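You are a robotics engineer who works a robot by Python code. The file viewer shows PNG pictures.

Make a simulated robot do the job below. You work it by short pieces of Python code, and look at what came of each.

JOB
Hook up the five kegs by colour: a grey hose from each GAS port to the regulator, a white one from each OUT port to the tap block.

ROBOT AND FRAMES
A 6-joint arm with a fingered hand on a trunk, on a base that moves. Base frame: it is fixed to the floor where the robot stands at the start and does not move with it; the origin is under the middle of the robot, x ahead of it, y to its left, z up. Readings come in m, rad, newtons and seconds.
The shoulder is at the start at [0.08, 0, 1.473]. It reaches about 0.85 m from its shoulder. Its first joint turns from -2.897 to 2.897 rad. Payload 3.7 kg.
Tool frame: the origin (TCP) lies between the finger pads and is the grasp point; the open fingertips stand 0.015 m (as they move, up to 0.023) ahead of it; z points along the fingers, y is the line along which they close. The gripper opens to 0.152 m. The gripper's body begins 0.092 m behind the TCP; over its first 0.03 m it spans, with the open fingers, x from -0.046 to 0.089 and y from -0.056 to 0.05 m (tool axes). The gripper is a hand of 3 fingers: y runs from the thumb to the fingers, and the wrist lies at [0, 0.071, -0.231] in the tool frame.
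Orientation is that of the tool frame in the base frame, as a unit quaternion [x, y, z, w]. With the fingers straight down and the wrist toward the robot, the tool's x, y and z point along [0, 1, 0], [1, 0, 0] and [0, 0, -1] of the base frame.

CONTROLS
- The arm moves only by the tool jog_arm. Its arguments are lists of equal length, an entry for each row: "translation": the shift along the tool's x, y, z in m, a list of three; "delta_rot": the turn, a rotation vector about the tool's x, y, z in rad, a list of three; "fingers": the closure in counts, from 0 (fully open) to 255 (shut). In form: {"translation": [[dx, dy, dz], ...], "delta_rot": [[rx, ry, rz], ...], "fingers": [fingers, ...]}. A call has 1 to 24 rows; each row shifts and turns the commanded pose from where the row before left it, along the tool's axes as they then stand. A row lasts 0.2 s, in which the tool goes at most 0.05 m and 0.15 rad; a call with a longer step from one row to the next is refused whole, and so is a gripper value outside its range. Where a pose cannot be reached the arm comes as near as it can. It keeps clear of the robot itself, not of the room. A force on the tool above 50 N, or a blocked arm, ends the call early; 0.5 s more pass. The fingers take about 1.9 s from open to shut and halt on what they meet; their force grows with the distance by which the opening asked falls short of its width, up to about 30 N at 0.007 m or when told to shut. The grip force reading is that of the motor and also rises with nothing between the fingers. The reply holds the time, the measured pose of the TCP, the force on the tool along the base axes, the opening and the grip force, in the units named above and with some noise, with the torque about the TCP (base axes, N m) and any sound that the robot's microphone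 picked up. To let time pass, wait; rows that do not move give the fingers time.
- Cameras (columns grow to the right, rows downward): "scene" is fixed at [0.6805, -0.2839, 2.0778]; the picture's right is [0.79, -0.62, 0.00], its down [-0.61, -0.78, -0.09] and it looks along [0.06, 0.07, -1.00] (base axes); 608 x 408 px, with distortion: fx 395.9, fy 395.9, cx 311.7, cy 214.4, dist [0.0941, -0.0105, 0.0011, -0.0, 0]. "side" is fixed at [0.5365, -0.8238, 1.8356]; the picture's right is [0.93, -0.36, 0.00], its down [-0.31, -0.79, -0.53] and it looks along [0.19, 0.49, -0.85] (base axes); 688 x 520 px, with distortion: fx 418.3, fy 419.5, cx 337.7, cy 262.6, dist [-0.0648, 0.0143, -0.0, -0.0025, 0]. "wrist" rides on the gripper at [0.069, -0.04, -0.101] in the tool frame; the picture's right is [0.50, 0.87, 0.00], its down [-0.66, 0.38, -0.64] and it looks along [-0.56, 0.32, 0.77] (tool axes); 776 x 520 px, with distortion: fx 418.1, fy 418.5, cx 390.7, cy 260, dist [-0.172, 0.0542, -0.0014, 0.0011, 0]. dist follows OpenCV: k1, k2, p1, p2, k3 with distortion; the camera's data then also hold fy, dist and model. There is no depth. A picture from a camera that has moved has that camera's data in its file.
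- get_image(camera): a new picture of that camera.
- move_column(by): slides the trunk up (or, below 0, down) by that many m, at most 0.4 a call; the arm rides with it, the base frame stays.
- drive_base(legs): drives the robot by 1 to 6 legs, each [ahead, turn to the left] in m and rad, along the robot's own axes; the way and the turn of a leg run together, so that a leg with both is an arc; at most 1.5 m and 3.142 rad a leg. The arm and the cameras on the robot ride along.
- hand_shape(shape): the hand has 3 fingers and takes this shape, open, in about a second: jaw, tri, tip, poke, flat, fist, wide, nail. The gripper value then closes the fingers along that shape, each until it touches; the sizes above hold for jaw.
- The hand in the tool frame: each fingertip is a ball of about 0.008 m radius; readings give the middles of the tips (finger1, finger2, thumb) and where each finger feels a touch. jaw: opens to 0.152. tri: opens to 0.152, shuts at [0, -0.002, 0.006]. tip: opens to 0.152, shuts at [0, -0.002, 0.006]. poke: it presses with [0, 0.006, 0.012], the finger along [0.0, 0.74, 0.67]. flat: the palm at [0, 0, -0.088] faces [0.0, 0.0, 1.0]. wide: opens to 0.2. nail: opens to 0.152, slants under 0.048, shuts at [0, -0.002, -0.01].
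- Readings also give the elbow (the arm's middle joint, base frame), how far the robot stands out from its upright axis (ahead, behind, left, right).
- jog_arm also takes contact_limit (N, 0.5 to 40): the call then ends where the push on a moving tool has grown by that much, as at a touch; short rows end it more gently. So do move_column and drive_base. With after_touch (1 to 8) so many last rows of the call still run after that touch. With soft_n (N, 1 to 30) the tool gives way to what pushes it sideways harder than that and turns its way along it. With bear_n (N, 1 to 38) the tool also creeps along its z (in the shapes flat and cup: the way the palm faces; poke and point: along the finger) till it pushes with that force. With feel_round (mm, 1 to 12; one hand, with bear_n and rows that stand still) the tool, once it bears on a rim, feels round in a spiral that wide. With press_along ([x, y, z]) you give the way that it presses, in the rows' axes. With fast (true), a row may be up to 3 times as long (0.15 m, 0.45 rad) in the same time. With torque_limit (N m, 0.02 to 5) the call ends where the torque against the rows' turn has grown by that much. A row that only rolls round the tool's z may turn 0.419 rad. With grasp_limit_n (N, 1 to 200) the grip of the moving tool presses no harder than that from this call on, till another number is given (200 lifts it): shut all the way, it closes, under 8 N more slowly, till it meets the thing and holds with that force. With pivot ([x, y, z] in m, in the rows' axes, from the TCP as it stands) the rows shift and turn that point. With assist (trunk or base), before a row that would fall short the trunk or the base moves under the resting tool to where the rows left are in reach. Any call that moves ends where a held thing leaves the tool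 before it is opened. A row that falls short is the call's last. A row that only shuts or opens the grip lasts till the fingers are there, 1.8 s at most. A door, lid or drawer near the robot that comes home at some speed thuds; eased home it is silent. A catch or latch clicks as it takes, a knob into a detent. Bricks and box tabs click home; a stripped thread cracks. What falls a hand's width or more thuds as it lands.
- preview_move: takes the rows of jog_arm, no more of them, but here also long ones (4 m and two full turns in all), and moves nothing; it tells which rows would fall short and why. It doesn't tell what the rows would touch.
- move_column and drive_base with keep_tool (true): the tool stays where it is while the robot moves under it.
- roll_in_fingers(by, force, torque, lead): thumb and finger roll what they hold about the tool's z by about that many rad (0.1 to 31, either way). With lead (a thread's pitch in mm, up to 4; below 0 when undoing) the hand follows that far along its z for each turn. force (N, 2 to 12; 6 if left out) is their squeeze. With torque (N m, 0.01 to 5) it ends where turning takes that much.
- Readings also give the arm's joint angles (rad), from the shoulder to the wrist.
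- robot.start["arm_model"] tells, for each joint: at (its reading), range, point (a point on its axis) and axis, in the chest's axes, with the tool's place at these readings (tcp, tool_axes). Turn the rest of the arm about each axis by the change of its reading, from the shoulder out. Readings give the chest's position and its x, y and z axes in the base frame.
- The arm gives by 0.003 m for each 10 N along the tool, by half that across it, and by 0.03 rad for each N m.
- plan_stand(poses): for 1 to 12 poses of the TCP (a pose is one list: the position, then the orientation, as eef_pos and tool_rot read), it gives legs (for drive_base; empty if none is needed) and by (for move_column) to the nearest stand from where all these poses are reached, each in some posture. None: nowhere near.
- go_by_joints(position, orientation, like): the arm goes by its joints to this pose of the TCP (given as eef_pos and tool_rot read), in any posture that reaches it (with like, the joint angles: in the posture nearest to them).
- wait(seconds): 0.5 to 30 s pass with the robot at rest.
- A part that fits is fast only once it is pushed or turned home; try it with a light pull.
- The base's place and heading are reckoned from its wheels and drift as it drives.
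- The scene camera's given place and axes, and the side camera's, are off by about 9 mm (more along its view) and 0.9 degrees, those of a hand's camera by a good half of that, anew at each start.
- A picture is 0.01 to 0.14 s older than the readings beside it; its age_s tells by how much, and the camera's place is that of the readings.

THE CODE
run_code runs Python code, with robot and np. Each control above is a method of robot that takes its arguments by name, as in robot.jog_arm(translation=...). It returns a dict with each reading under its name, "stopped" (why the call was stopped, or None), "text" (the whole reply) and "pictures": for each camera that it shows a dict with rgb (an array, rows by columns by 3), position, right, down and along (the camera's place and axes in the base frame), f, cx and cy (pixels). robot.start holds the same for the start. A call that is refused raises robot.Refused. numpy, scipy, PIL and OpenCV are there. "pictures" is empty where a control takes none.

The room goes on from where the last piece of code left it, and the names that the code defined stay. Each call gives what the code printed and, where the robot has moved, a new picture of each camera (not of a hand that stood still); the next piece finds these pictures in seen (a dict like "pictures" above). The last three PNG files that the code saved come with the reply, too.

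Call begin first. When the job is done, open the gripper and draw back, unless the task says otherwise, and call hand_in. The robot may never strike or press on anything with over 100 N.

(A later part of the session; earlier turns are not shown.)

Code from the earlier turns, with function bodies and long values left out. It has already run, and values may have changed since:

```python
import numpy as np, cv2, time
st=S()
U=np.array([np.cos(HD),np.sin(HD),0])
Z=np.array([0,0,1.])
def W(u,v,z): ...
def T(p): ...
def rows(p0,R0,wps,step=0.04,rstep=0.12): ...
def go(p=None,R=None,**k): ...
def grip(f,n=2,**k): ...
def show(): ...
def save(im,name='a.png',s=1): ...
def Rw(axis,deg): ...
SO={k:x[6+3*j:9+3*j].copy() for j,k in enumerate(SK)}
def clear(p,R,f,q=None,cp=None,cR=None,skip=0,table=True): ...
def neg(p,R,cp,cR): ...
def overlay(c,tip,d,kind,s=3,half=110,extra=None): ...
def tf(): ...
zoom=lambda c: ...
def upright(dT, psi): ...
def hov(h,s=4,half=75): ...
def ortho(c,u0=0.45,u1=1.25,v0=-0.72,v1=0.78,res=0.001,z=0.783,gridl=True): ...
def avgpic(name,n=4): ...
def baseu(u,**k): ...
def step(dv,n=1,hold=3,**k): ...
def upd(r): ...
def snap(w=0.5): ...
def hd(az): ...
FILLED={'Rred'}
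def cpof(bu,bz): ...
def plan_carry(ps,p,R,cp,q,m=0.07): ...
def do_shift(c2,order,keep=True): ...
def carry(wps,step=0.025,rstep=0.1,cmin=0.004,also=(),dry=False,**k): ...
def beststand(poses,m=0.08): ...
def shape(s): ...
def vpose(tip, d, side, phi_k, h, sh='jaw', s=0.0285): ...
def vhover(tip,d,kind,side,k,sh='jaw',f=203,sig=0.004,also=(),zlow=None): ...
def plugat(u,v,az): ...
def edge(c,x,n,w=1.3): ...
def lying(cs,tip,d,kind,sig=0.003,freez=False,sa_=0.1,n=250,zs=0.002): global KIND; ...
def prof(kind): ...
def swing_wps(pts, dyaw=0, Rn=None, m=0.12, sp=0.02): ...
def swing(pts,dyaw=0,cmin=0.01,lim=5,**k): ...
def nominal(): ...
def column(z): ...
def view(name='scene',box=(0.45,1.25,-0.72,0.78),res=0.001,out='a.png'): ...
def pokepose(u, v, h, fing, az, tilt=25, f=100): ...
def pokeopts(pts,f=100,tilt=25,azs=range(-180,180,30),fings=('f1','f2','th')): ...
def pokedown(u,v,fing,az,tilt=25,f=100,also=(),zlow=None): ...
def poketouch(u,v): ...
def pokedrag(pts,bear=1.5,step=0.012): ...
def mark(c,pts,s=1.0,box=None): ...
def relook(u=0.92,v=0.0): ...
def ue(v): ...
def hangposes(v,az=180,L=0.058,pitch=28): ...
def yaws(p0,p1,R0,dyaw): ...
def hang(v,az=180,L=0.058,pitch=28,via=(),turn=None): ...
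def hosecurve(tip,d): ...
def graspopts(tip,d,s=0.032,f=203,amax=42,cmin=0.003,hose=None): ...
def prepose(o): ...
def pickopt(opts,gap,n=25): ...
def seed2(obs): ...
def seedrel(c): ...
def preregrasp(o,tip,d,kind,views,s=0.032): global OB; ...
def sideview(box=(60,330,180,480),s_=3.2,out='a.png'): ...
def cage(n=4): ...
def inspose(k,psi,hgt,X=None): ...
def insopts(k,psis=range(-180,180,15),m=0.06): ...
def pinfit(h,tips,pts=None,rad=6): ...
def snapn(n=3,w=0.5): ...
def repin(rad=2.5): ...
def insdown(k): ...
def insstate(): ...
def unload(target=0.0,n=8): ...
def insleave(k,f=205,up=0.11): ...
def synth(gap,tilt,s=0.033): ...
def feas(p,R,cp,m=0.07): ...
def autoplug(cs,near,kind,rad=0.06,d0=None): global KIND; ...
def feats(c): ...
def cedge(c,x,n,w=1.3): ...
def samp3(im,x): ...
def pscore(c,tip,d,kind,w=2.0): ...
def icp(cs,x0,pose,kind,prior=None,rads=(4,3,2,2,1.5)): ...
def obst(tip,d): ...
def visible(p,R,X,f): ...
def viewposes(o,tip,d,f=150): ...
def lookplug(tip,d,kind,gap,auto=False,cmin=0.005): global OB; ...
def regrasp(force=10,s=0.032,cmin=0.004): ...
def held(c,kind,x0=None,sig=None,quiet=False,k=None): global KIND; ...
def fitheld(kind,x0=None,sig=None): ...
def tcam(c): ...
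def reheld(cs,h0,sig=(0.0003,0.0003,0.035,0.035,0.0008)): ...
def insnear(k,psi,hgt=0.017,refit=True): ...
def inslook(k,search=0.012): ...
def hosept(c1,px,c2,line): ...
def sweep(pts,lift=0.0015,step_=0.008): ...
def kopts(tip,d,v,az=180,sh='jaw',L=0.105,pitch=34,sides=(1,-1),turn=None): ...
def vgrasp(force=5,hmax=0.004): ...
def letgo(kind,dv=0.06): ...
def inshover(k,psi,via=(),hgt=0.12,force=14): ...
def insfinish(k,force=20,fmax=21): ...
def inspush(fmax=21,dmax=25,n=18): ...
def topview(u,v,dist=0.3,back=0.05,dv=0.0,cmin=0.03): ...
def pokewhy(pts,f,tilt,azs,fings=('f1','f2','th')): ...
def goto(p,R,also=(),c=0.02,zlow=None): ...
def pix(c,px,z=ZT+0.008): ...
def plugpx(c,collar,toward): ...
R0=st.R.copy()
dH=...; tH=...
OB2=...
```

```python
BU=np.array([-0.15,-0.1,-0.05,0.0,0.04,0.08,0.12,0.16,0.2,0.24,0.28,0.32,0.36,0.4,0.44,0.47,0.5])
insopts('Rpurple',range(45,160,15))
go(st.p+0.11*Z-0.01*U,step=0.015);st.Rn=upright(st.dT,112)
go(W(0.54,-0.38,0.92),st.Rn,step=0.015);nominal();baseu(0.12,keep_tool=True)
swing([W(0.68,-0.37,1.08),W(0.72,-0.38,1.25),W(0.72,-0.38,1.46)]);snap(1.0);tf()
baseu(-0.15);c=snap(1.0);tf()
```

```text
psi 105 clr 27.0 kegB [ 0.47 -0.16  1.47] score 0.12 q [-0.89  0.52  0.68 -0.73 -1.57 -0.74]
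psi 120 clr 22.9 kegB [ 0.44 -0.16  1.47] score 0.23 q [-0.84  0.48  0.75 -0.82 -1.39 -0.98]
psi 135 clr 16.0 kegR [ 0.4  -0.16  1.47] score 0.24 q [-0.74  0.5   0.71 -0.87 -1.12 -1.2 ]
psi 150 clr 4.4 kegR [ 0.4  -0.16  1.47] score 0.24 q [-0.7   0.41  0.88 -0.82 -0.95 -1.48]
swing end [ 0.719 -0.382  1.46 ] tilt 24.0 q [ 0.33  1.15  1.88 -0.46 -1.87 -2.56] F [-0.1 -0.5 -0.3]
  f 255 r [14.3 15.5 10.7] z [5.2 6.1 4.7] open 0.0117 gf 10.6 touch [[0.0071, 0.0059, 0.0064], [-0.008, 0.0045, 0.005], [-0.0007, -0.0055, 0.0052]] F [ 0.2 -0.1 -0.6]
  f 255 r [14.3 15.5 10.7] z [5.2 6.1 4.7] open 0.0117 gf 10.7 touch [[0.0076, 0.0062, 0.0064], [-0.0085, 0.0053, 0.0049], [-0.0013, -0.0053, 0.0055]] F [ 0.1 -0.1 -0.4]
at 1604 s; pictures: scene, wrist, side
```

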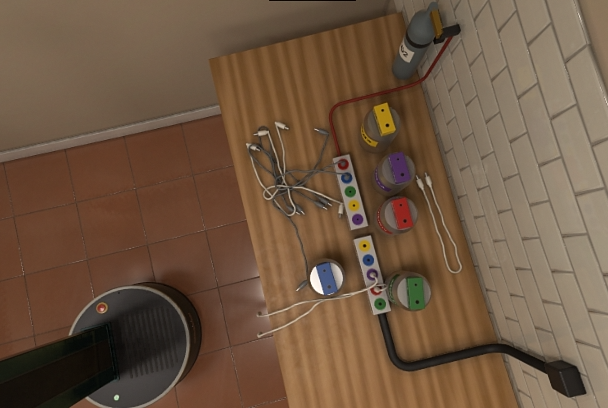

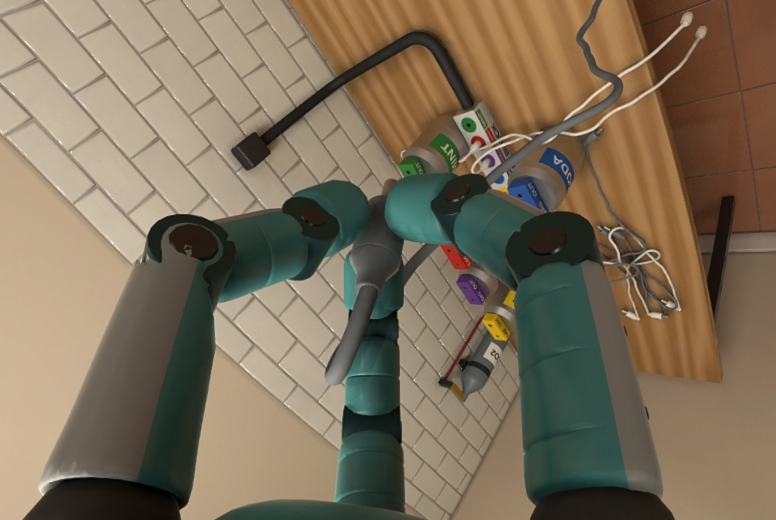

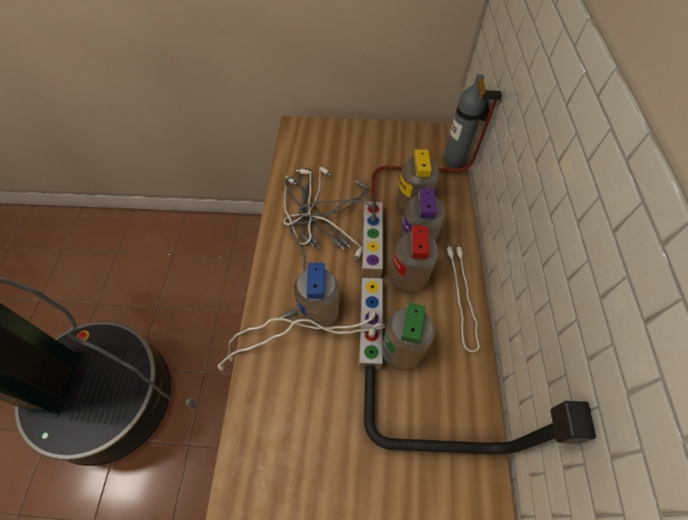

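```python
swing([W(0.44,-0.15,1.46),W(0.42,0.05,1.46)],dyaw=8);snap(1.0)
swing([W(0.42,0.05,1.2),W(0.43,0.05,1.0)]);snap(0.5)
R2=upright(st.dT,120)
print(carry([(W(0.58,0.07,0.98),R2),(W(0.74,0.085,1.0),R2)],step=0.02))
h=fitheld('g',st.h['x'],[0.0005,0.0005,0.08,0.08,0.002]);save(hov(h),'b.png');tf()
```

```text
swing end [0.42  0.051 1.458] tilt 48.0 q [-0.66  0.94  2.2  -1.03 -1.85 -2.03] F [ 0.5 -0.7 -0.6]
swing end [0.428 0.049 0.999] tilt 0.0 q [-0.57  0.56  1.21 -0.78 -1.56 -1.56] F [-0.3 -0.  -0.9]
  stand -> [ 0.035 -0.15   1.471]
  stand -> [ 0.119 -0.152  1.471]
True
held: score 3011 rms 0.40 n 106 pin 16 centre -2.0 3.7 tilt 7.9 3.3 s 28.9 tip [ 2.   5.3 33.6]
  f 255 r [13.2 16.8  9. ] z [5.5 5.8 5.2] open 0.0105 gf 11.4 touch [[0.0056, 0.0046, 0.006], [-0.0088, 0.0051, 0.0048], [-0.0014, -0.0044, 0.0051]] F [-0.5 -0.1 -0.6]
at 1661 s; pictures: scene, wrist, side, b.png
```

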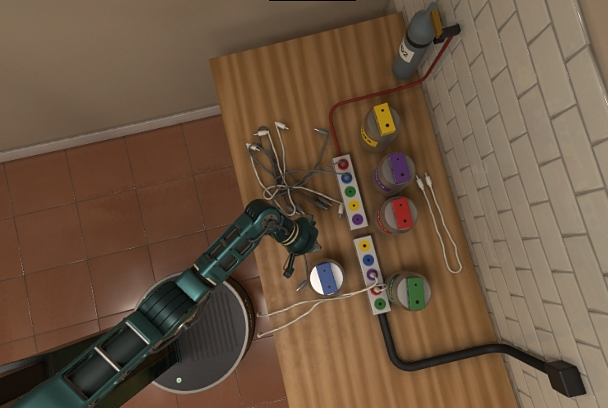

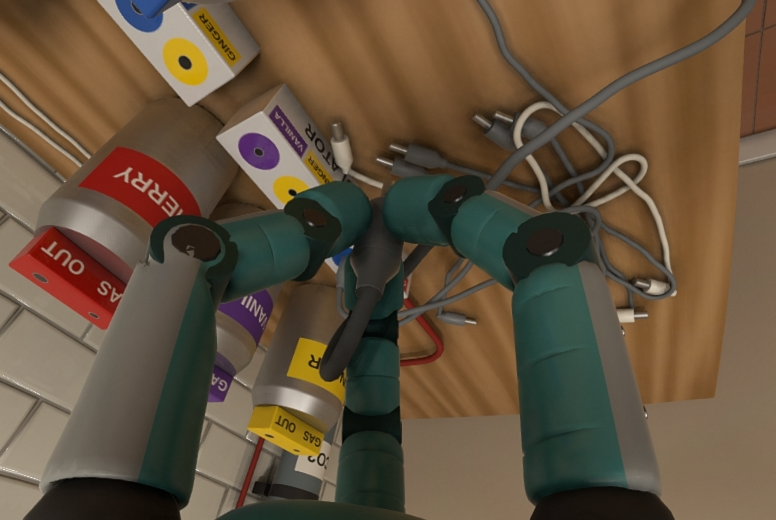

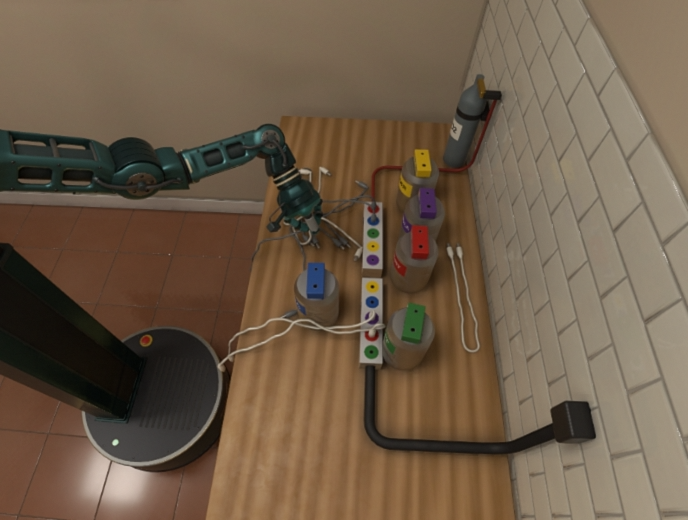

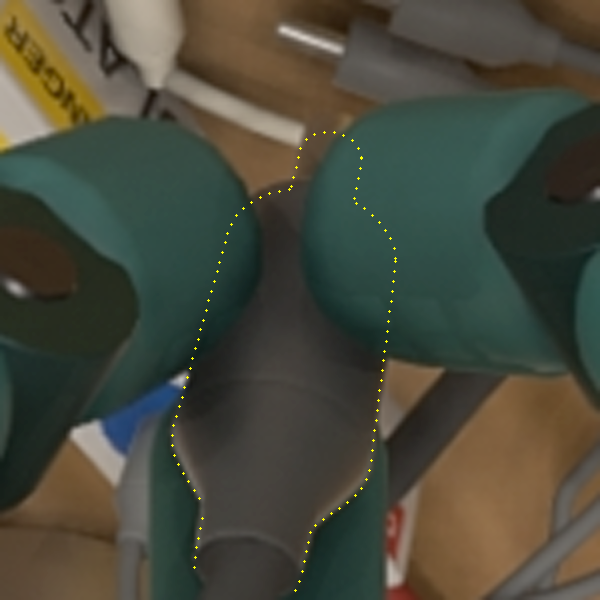

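```python
k='Rpurple';psi=120;st.cA=None
im=inshover(k,psi,via=[(W(0.85,0.095,0.99),upright(st.dT,psi))],force=10);save(im,'a.png');tf();show()
```

```text
stand -> [ 0.32  -0.156  1.471]
  stand -> [ 0.398 -0.157  1.422]
reheld: score 43.0 rms 0.58 n 90 pin 13 centre -1.9 3.8 tilt 11.1 1.9 s 29.2 tip [ 3.7  4.7 33.6] moved [ 1.8 -0.6  0. ]
hole q 0.62 off nominal [ 3.2 -4.   0. ] tip-hole [-3.4  2.2 28. ]
reheld: score 43.5 rms 0.56 n 92 pin 15 centre -1.9 3.8 tilt 11.7 1.6 s 29.2 tip [ 4.   4.5 33.6] moved [ 0.3 -0.2 -0. ]
hole q 0.49 off nominal [ 2.7 -4.5  0. ] tip-hole [-0.4  0.2 17.7]
  f 255 r [13.1 16.8  9. ] z [4.9 5.8 5.2] open 0.0105 gf 9.8 touch [[0.006, 0.0057, 0.0064], [-0.0107, 0.0051, 0.0069], [-0.0011, -0.0039, 0.0044]] F [ 0.1  0.1 -0.5]
uvz [0.9001 0.0931 0.8829] z-axis [ 0.1794  0.0685 -0.9814] y-axis [-0.498   0.8666 -0.0306] q [-0.73   0.499  1.08  -0.749 -1.56  -1.312] F [-0.5, -0.1, 0.3] open 0.0105 gf 9.8 chest [ 0.3979 -0.1575  1.4226]
at 1678 s; pictures: scene, wrist, side, a.png
```

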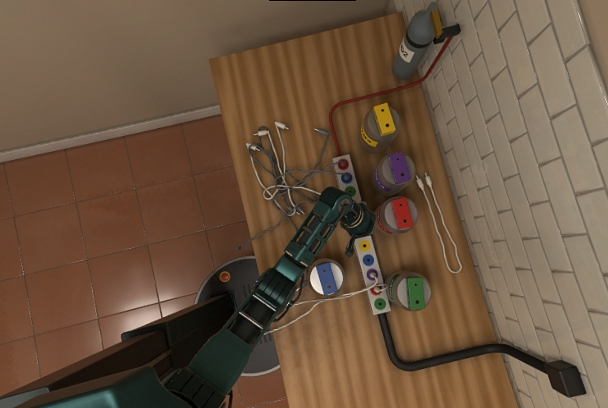

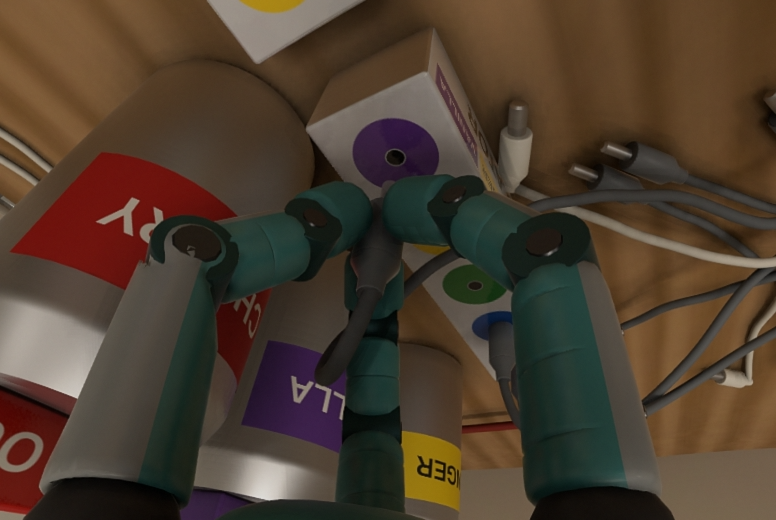

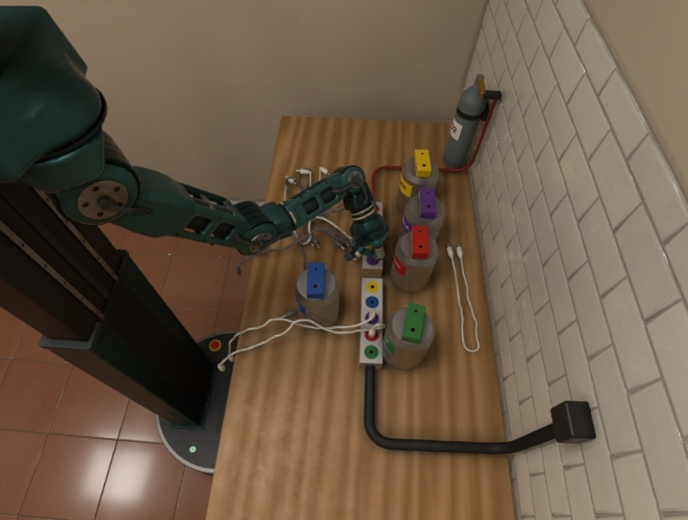

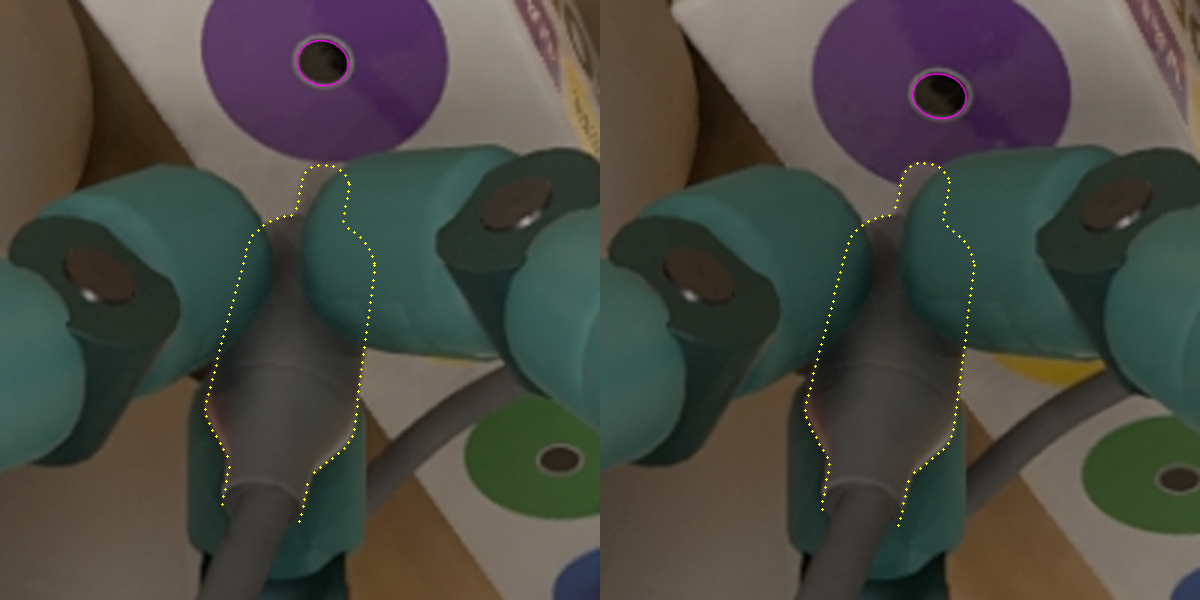

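```python
src='''
def regrip(s=0.0355,force=18):
    unload(0,4);snap();tipw=st.p+st.R@st.tT;grip(216,3,grasp_limit_n=200)
    t2=np.array([0,-0.001,0.005])+s*st.dT;step(st.R@(st.tT-t2),3,hold=2);st.tT=t2
    grip(255,4,grasp_limit_n=5);t=st.r.get('touch');grip(255,3,grasp_limit_n=force);snap();insstate()
def insfinish(k,force=20,fmax=21):
    dep=insdown(k)
    if dep<4.5: print('NOT IN');return False
    if st.h['x'][4]<0.0325:
        inspush(8,10.5,8);regrip(force=force)
    else: grip(255,3,grasp_limit_n=force)
    ok=inspush(fmax,25,18);snap();insstate();return ok
'''
exec(src);open('/workdir/runs/start0/lib9.py','a').write(src)
ok=insfinish(k,18);print(ok);save(zoom(st.c),'a.png')
if ok: c=insleave(k,f=210,up=0.13)
```

```text
left [-0.5 -0.9  0.5]
STOPPED: stopped in row 9: the force on the tool changed by as much as was asked; th
tip-hole [ 0.2 -0.3 -6.8] F [-0.3  0.3  0.4] touch [[5.8, 5.0, 5.9], [-9.0, 5.2, 5.6], [-1.9, -3.8, 5.0]]
6.9:2(0) 7.2:4(0) 10.2:3(0) 11.1:4(1)
  unload depth 10.6 F [-0.9  0.3 -1.8]
tip-hole [  1.2  -0.4 -10.3] F [ 0.  -0.1  0.8] touch [[7.6, 2.5, 7.0], [-7.1, 3.4, 4.7], [-1.1, -8.4, 6.3]]
  >> heard: snap
11.1:2(1) 11.5:4(1) 11.1:6(1) 11.5:8(1) 12.0:9(2) 13.2:11(1) 13.5:12(2) 15.2:14(1) 17.2:10(1) 19.0:12(2) 19.2:16(1)
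tip-hole [  0.6  -0.1 -19.2] F [-1.1 -0.5 15.3] touch [[6.3, 3.0, 5.4], [-7.1, 2.5, 4.5], [-1.9, -8.5, 5.8]]
True
  unload depth 18.7 F [0.3 1.2 0.5]
  unload depth 17.8 F [-0.1  0.7 -3.6]
  unload depth 17.9 F [0.8 1.  0.4]
pull test ok ['Rblue', 'Rpurple', 'Rred', 'Tpurple', 'Tred']
at 1730 s; pictures: scene, wrist, side, a.png
```

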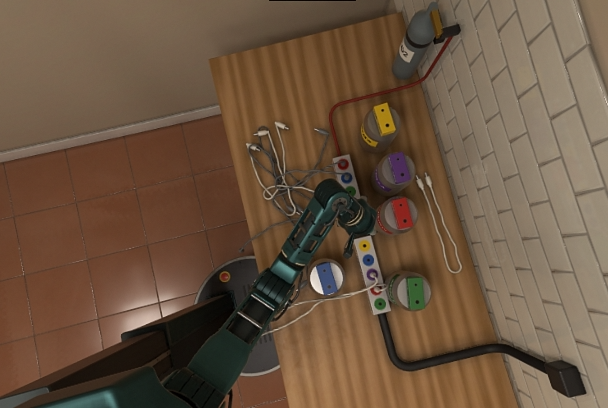

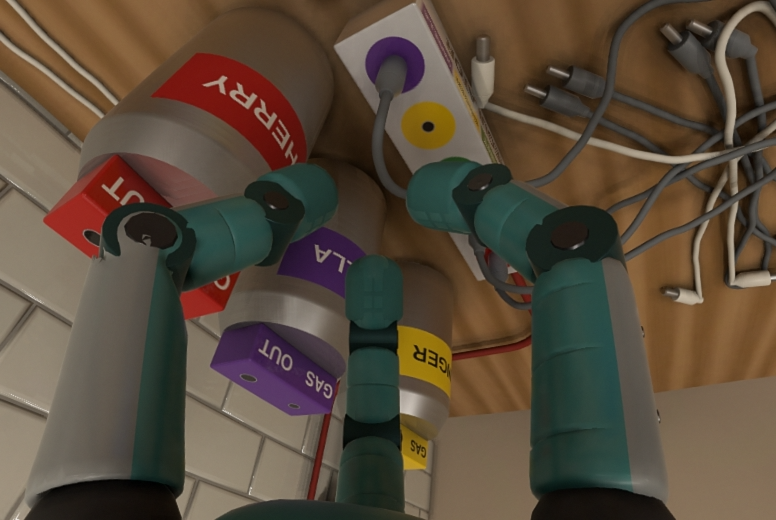

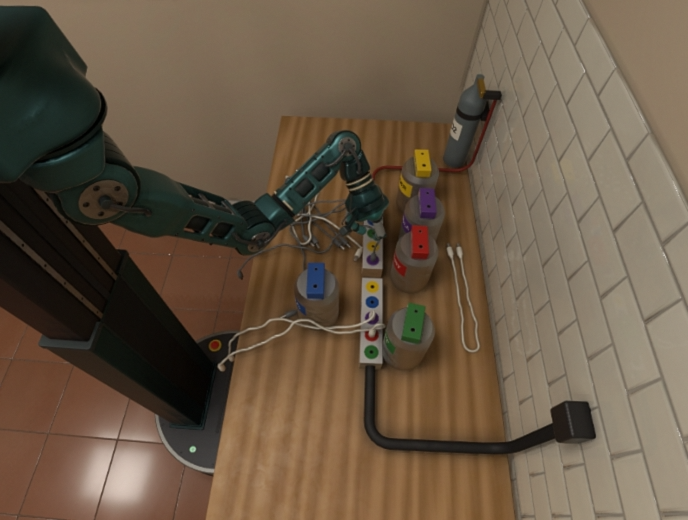

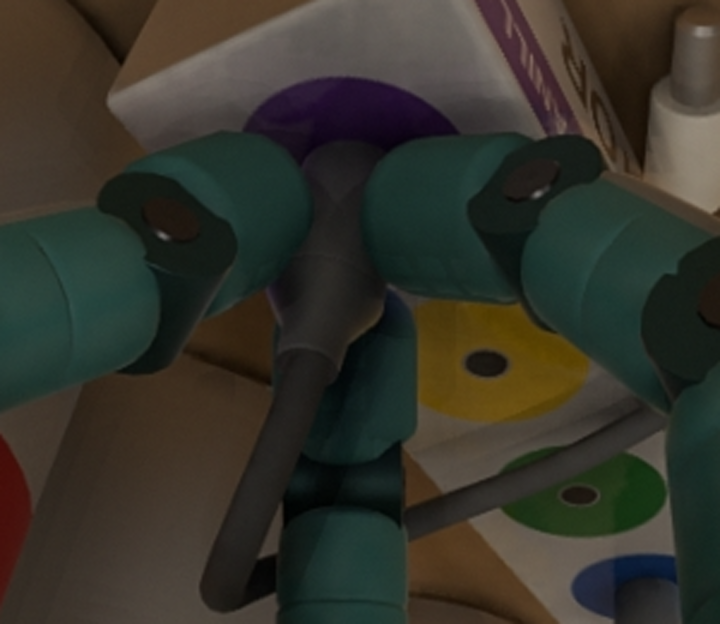

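```python
OB=OB2=None
for u,v,az in ((1.12,0.0,90),(1.11,-0.03,80),(1.12,-0.08,75),(1.12,-0.15,70),(1.10,-0.2,70)):
    print(u,v,az);tp,dd=plugat(u,v,az)
    for side in (1,-1):
        for kk in (0,1,2):
            p,R=vpose(tp,dd,side,kk,0);cl=min(clear(p+t*Z,R,203,table=False) for t in (0,0.05,0.1,0.15));b=beststand([(p,R),(p+0.06*Z,R)],0.06)
            if b is not None and cl[0]>0: print('   side',side,'k',kk,'phi',round((az+90*side+120*kk+180)%360-180),T(b[1]).round(2),'q7 %.2f'%neg(p,R,b[1],st.cR)[5],'clr %.3f %s'%cl[:2])
pts=[(1.163,-0.11),(1.15,-0.2),(1.12,-0.28),(1.06,-0.33),(0.96,-0.33)]
for f,tl,az,fing in ((170,17,-30,'th'),(170,17,-60,'th'),(200,20,-150,'f2'),(200,20,-120,'f2'),(190,20,-90,'th'),(190,20,-120,'f1'),(190,20,180,'f2')):
    out=[]
    for u,v in pts:
        p,R=pokepose(u,v,0,fing,az,tl,f);cl=clear(p+0.002*Z,R,f,table=False)
        ok=[bz for bz in (1.37,1.32,1.27) if feas(p,R,cpof(0.5,bz),0.06) is not None and feas(p+0.04*Z,R,cpof(0.5,bz),0.04) is not None]
        out.append('%d%s%s'%(cl[0]*1000,cl[1][-2:],ok))
    print(f,tl,az,fing,out)
```

```text
1.12 0.0 90
   side 1 k 0 phi -180 [ 0.5  -0.16  1.27] q7 -1.64 clr 0.024 kegG
   side -1 k 2 phi -120 [ 0.5  -0.16  1.37] q7 -2.70 clr 0.035 headR
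1.11 -0.03 80
   side 1 k 1 phi -70 [ 0.5  -0.16  1.37] q7 2.06 clr 0.005 wall
   side -1 k 0 phi -10 [ 0.5  -0.16  1.27] q7 1.29 clr 0.030 kegG
   side -1 k 2 phi -130 [ 0.5  -0.16  1.37] q7 -2.53 clr 0.030 kegG
1.12 -0.08 75
   side -1 k 0 phi -15 [ 0.5  -0.16  1.27] q7 1.28 clr 0.023 kegG
   side -1 k 2 phi -135 [ 0.5  -0.16  1.37] q7 -2.54 clr 0.012 headG
1.12 -0.15 70
   side 1 k 0 phi 160 [ 0.5  -0.16  1.32] q7 -1.48 clr 0.018 kegG
   side 1 k 1 phi -80 [ 0.5  -0.16  1.37] q7 2.01 clr 0.005 wall
   side -1 k 0 phi -20 [ 0.5  -0.16  1.27] q7 1.26 clr 0.024 wall
   side -1 k 2 phi -140 [ 0.5  -0.16  1.37] q7 -2.62 clr 0.014 headG
1.1 -0.2 70
   side 1 k 1 phi -80 [ 0.5  -0.16  1.37] q7 1.95 clr 0.025 wall
   side -1 k 2 phi -140 [ 0.5  -0.16  1.42] q7 -2.68 clr 0.010 headG
170 17 -30 th ['11ll[1.27]', '24ll[1.27]', '36pe[1.32, 1.27]', '1pe[1.37, 1.32]', '-18pe[]']
170 17 -60 th ['13ll[]', '26ll[1.27]', '34pe[1.32, 1.27]', '-7pe[1.37, 1.32, 1.27]', '-11pe[1.37, 1.32, 1.27]']
200 20 -150 f2 ['-21ll[]', '-8ll[1.27]', '21ll[1.27]', '-5pe[1.32, 1.27]', '-5pe[1.37]']
200 20 -120 f2 ['-6ll[]', '-5pe[]', '3pe[]', '-11pe[]', '-11pe[]']
190 20 -90 th ['3ll[]', '16ll[]', '23pe[1.27]', '-14pe[1.37, 1.32, 1.27]', '-14pe[1.37, 1.32]']
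190 20 -120 f1 ['-8ll[]', '4ll[1.37]', '2pe[1.37, 1.32, 1.27]', '-10pe[1.37, 1.32, 1.27]', '-10pe[1.37, 1.32, 1.27]']
190 20 180 f2 ['-31ll[]', '-18ll[1.32]', '11ll[1.32, 1.27]', '-9pe[1.37, 1.32, 1.27]', '-9pe[1.37, 1.32, 1.27]']
at 1730 s; pictures: none, as the robot has not moved
```

```python
go(st.p+0.07*Z-0.02*U,step=0.02)
pts=[(1.160,-0.105),(1.15,-0.2),(1.11,-0.305)]
c=pokedown(*pts[0],'th',-30,tilt=17,f=170,also=pts[1:]);save(mark(c,pts),'a.png');show()
```

```text
Traceback (most recent call last):
  File "code181", line 1, in <module>
    go(st.p+0.07*Z-0.02*U,step=0.02)
    ~~^^^^^^^^^^^^^^^^^^^^^^^^^^^^^^
Exception: path not ok q=[-0.779   0.533   1.6963 -0.8739 -2.0071 -1.7577] margin 0.00 jump 0.06 err 0.0157
at 1730 s; pictures: none, as the robot has not moved
```

```python
src='''
TAILS=[]
def setOB(skip=()):
    global OB,OB2
    L=[]
    for k in FILLED:
        if k in skip: continue
        L+=[SO[k]+h*Z for h in (0.015,0.04,0.065)]+[SO[k]+0.07*Z+0.025*hd(a) for a in (0,90,180,270)]
    for v in TAILS: L+=[W(0.535,v,z) for z in (0.78,0.75,0.72,0.69,0.66,0.63,0.6)]
    OB=OB2=np.array(L)
def rise(dz=0.1):
    if st.cp[2]<1.46:
        a=min(dz,1.473-st.cp[2]);upd(robot.move_column(by=float(a)));dz-=a
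    for t in np.arange(dz,0.005,-0.01):
        if feas(st.p+t*Z,st.R,st.cp,0.03) is not None: go(st.p+t*Z,step=0.025);break
'''
exec(src);open('/workdir/runs/start0/lib9.py','a').write(src)
TAILS=[-0.14,-0.19,0.1];setOB();rise(0.09)
pts=[(1.160,-0.105),(1.15,-0.2),(1.11,-0.305)]
c=pokedown(*pts[0],'th',-30,tilt=17,f=170,also=pts[1:]);save(mark(c,pts),'a.png');show()
```

```text
stand -> [ 0.498 -0.159  1.27 ]
code22:47: RuntimeWarning: invalid value encountered in cast
  uv=(fproj(c,X)-off+0.5)*s-0.5;cv2.polylines(im,[np.round(uv*16).astype(np.int32)],closed,col,1,cv2.LINE_AA,4)
uvz [ 1.1335 -0.0892  0.8317] z-axis [-0.2499  0.1471 -0.957 ] y-axis [-0.8261  0.4831  0.29  ] q [-0.147  0.939  0.674 -0.251 -1.295 -2.452] F [-0.6, 0.2, -0.4] open 0.0497 gf 0.1 chest [ 0.4984 -0.1593  1.27  ]
at 1747 s; pictures: scene, wrist, side, a.png
```

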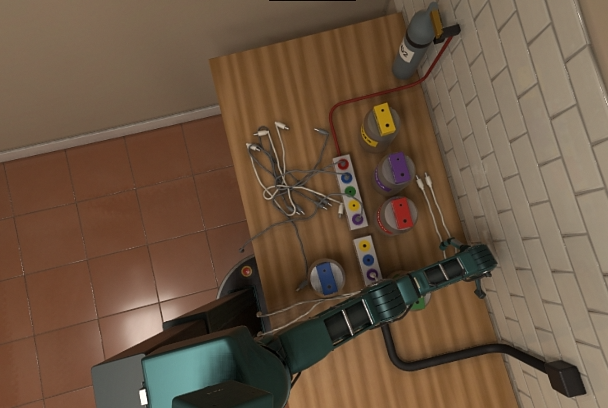

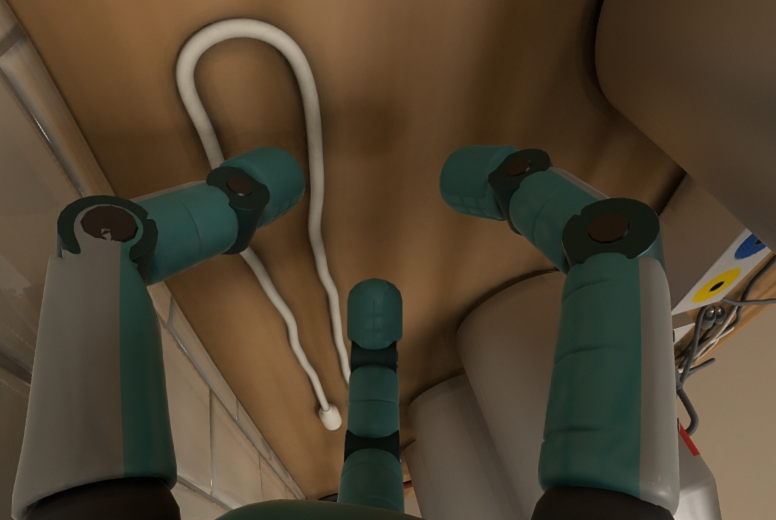

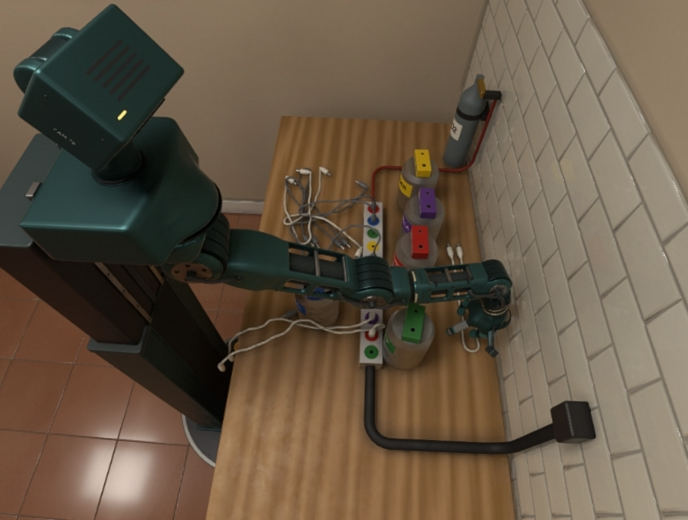

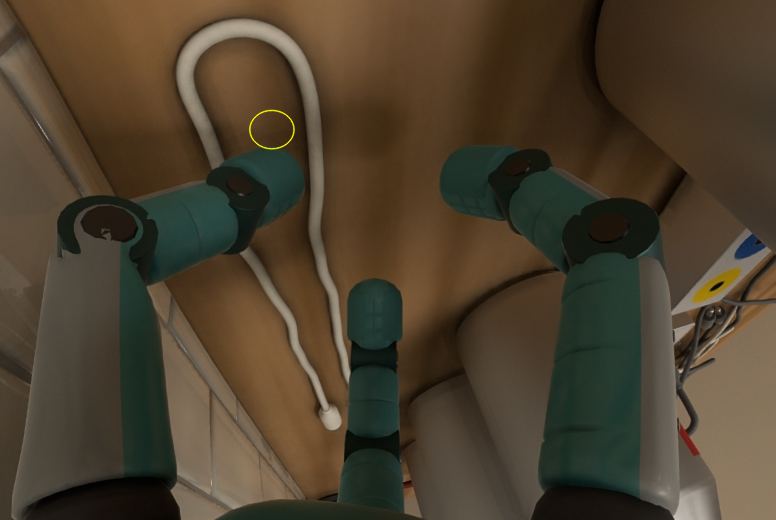

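```python
hh=poketouch(*pts[0])
if hh<0.004: print(sweep([(1.158,-0.14),(1.15,-0.2),(1.12,-0.315)],lift=0.0008,step_=0.012))
show();go(st.p+0.07*Z,step=0.012,contact_limit=4);c=snap()
s=avgpic('scene');save(ortho(s,0.85,1.25,-0.45,0.3,0.0007),'a.png')
```

```text
STOPPED: stopped in row 17: the force on the tool changed by as much as was asked; t
touch height 1.8 [None, None, [-0.0014, -0.036, 0.0162]]
True
uvz [ 1.0919 -0.3002  0.8046] z-axis [-0.2477  0.1455 -0.9579] y-axis [-0.83    0.4782  0.2872] q [ 0.248  0.791  0.883 -0.101 -1.281 -2.873] F [0.6, 0.3, 1.4] open 0.0502 gf 0.0 chest [ 0.4983 -0.1594  1.27  ]
at 1765 s; pictures: scene, wrist, side, a.png
```

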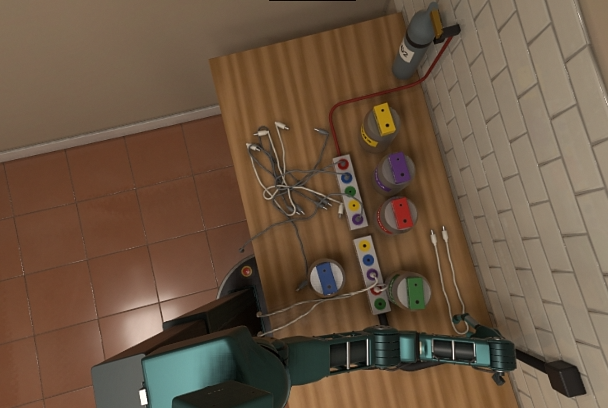

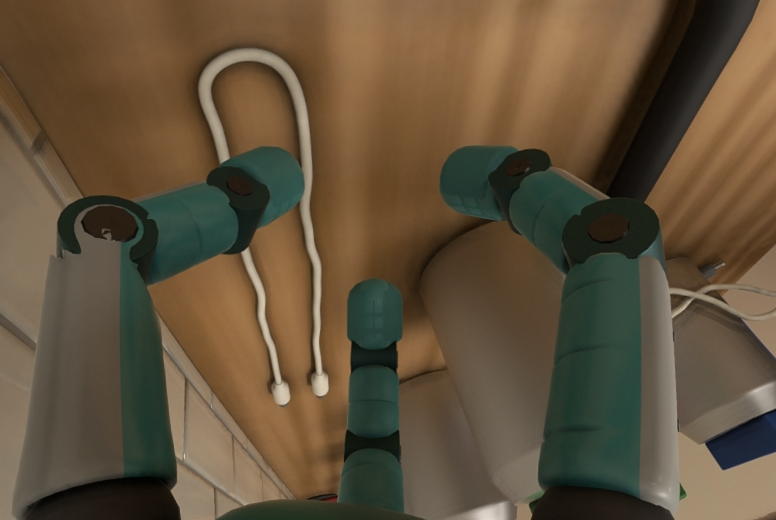

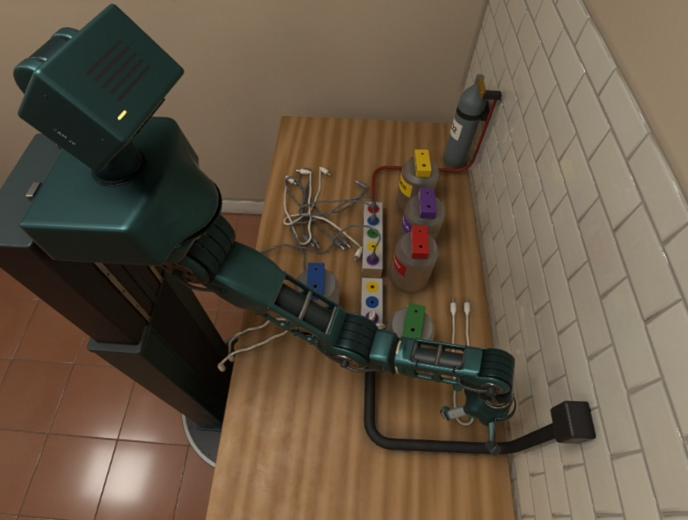

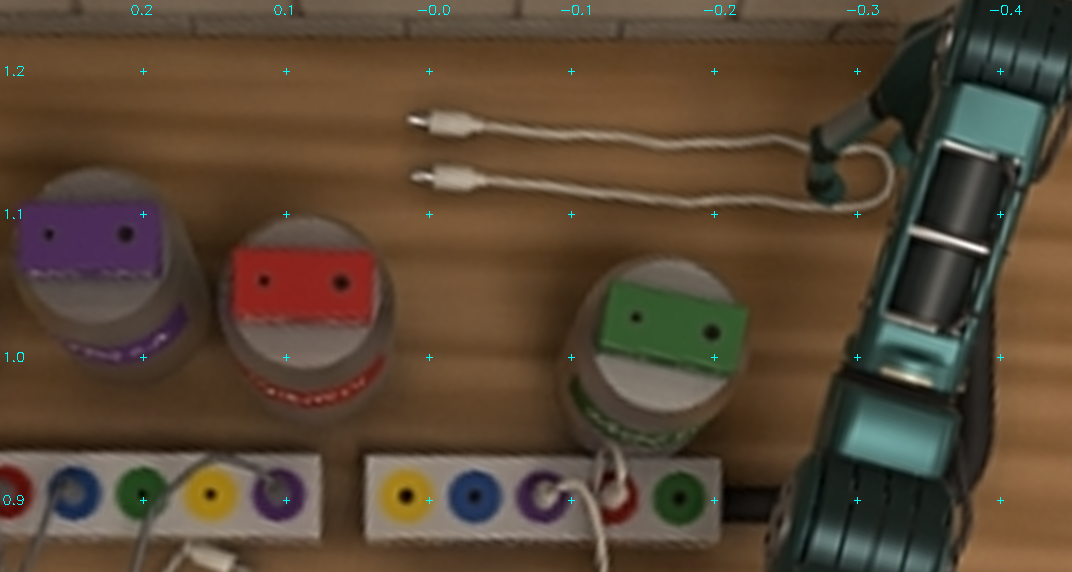

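```python
tip,d=plugat(1.126,0.012,87)
p,R=vpose(tip,d,1,0,0);print(clear(p,R,203,table=False),beststand([(p,R),(p+0.06*Z,R)],0.06))
save(vhover(tip,d,'w',1,0),'a.png');show()
```

```text
(np.float64(0.03070470905685603), 'kegG', 23) None
Traceback (most recent call last):
  File "code184", line 3, in <module>
    save(vhover(tip,d,'w',1,0),'a.png');show()
         ~~~~~~^^^^^^^^^^^^^^^
Exception: no stand
at 1766 s; pictures: scene, wrist, side
```

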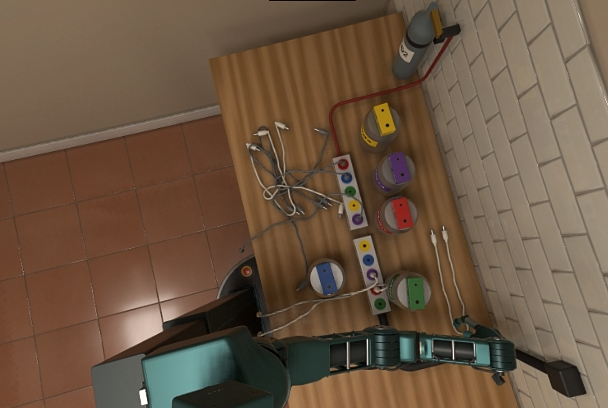

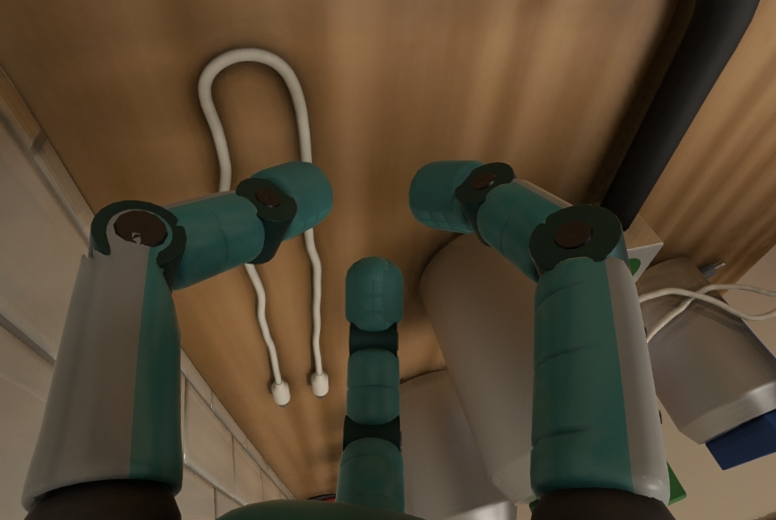

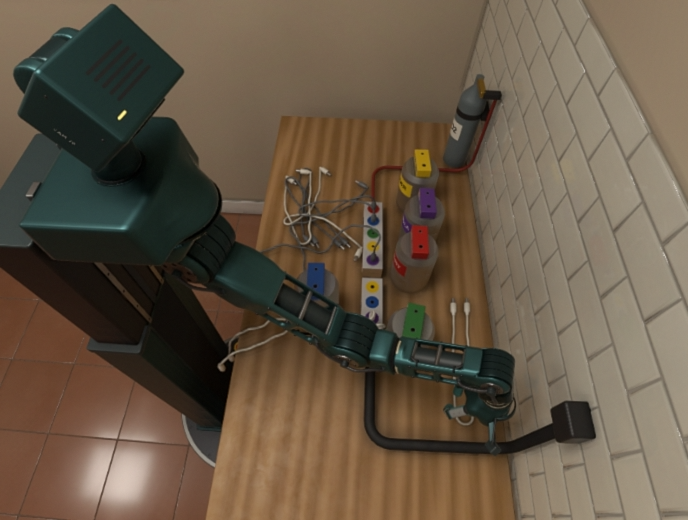

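```python
pts=[(1.139,-0.075),(1.102,-0.072)]
print([clear(*pokepose(u,v,0.002,'th',-30,17,170),170,table=False) for u,v in pts])
grip(170);p,R=pokepose(*pts[0],0.045,'th',-30,17,170)
print(carry([(W(1.11,-0.2,0.87),R),(p,R)],step=0.025));c=snap();save(mark(c,pts),'a.png')
```

```text
[(np.float64(0.03569659469069368), 'wall', 21), (np.float64(0.010158496121673095), 'kegG', 3)]
True
at 1771 s; pictures: scene, wrist, side, a.png
```

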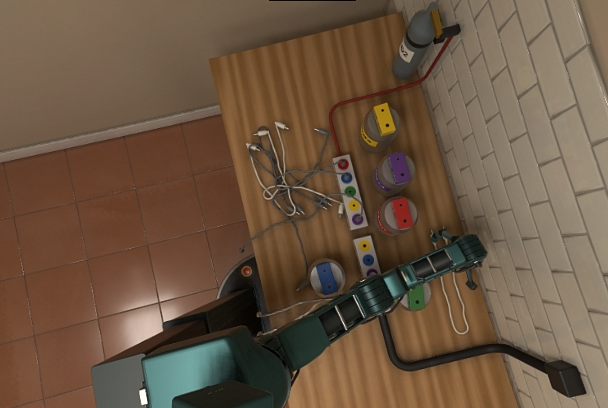

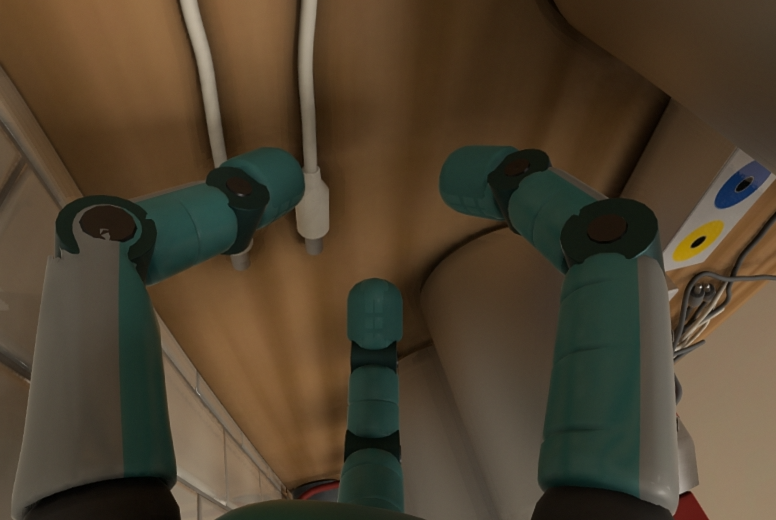

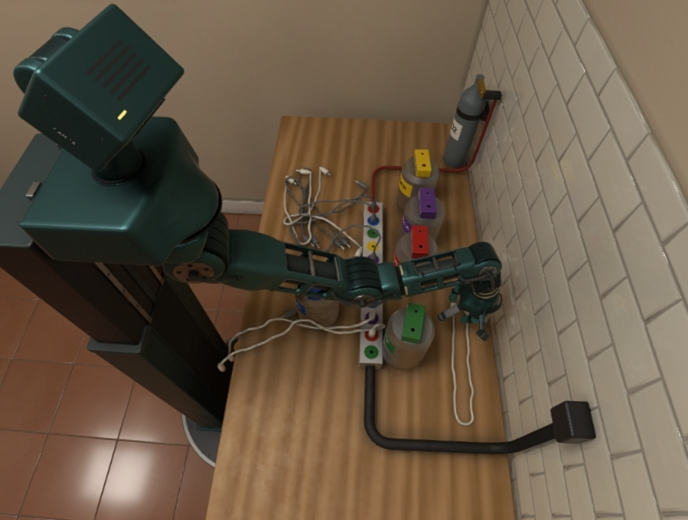

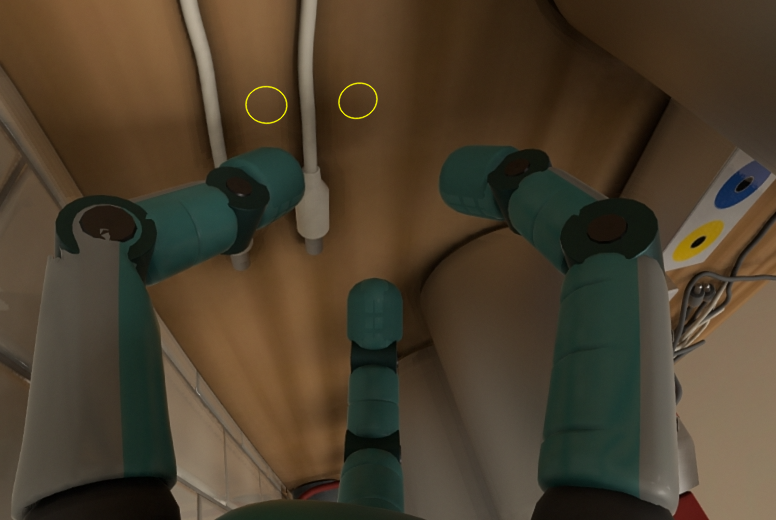

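```python
hh=poketouch(*pts[0])
if hh<0.004: print(sweep(pts[1:],lift=0.0008))
go(st.p+0.045*Z+0.02*U,step=0.012,contact_limit=4);c=snap()
tip,d=lying(c,*plugat(1.085,0.008,97),'w',sig=0.007,n=500);save(overlay(c,tip,d,'w',s=2),'a.png');kopts(tip,d,-0.37)
```

```text
STOPPED: stopped in row 17: the force on the tool changed by as much as was asked; t
touch height 0.4 [None, None, [-0.0032, -0.0349, 0.0154]]
True
fit score 0.90 rms 0.14 n 97 tip [1.0886 0.0131 0.787 ] az 92.4 el 0.0 moved [3.6 5.1 0. ]
side 1 k 0 phi -178 [ 0.5  -0.16  1.32] q7 -1.58 clr 0.006 kegG hang fails at 0/43
side 1 k 1 phi -58 [ 0.47 -0.16  1.32] q7 1.98 clr 0.018 wall hang (9, array([ 0.12, -0.15,  1.47]))
side -1 k 2 phi -118 [ 0.5  -0.16  1.37] q7 -2.75 clr 0.003 kegR hang fails at 2/43
at 1781 s; pictures: scene, wrist, side, a.png
```

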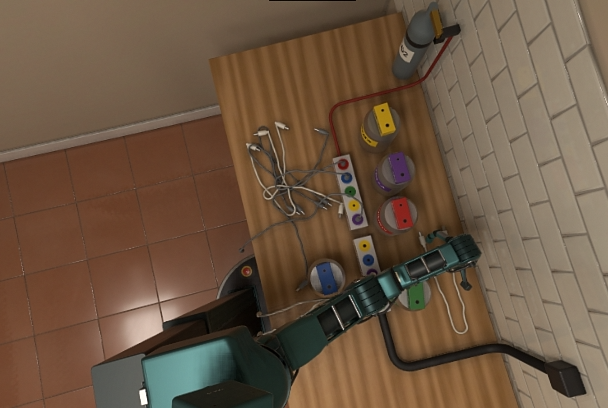

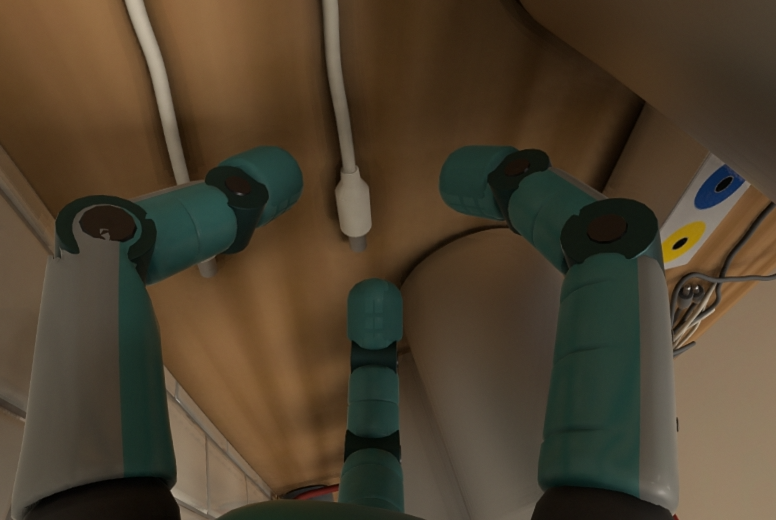

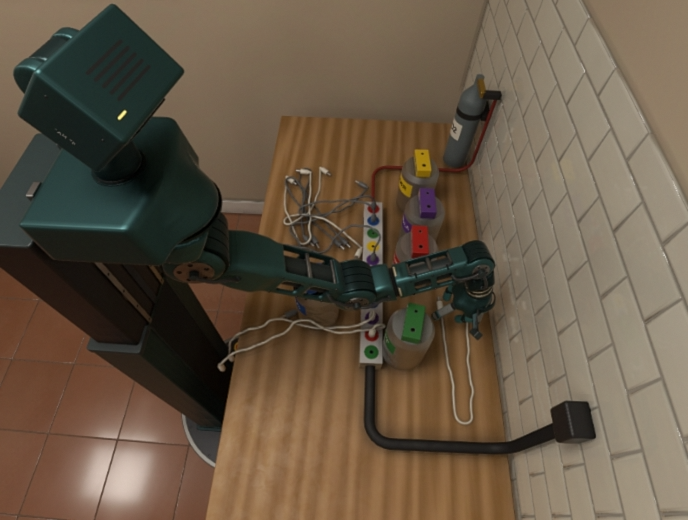

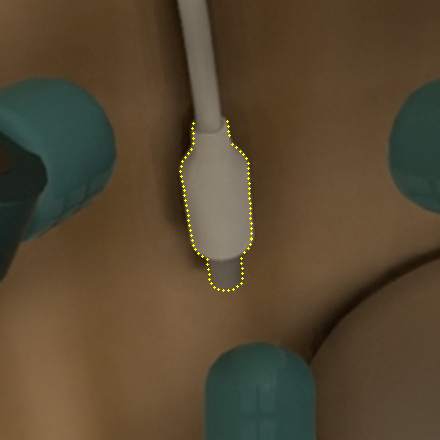

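```python
p,R=vpose(tip,d,1,1,0.02)
for yaw in (30,45,60,75):
    Rb=Rw(Z,yaw)@R
    wp=[(W(1.10,-0.03,0.88),Rb),(W(1.115,-0.14,0.88),Rb),(W(1.09,-0.26,0.88),Rb)]
    print(yaw,min(clear(a,b,225,skip=1) for a,b in rows(p,R,wp,0.01,0.1)[2]))
rise(0.2);show()
save(vhover(tip,d,'w',1,1),'a.png')
if st.fit>0.6: print(vgrasp(6))
```

```text
30 (np.float64(0.008430380730361196), 'wall', 17)
45 (np.float64(0.01711450126031313), 'wall', 17)
60 (np.float64(0.009853953174079062), 'pipe', 19)
75 (np.float64(0.005055233489407701), 'pipe', 19)
uvz [ 1.0955 -0.0572  1.0496] z-axis [-0.2617  0.1406 -0.9548] y-axis [-0.8259  0.4793  0.2969] q [-0.218  0.792  1.049 -0.265 -1.545 -2.452] F [0.4, -0.2, 0.7] open 0.0498 gf 0.1 chest [ 0.4988 -0.1593  1.4679]
  stand -> [ 0.497 -0.158  1.374]
fit score 0.56 rms 0.14 n 94 tip [1.0882 0.0126 0.787 ] az 92.8 el 0.0 moved [-0.4 -0.6  0. ]
at 1800 s; pictures: scene, wrist, side, a.png
```

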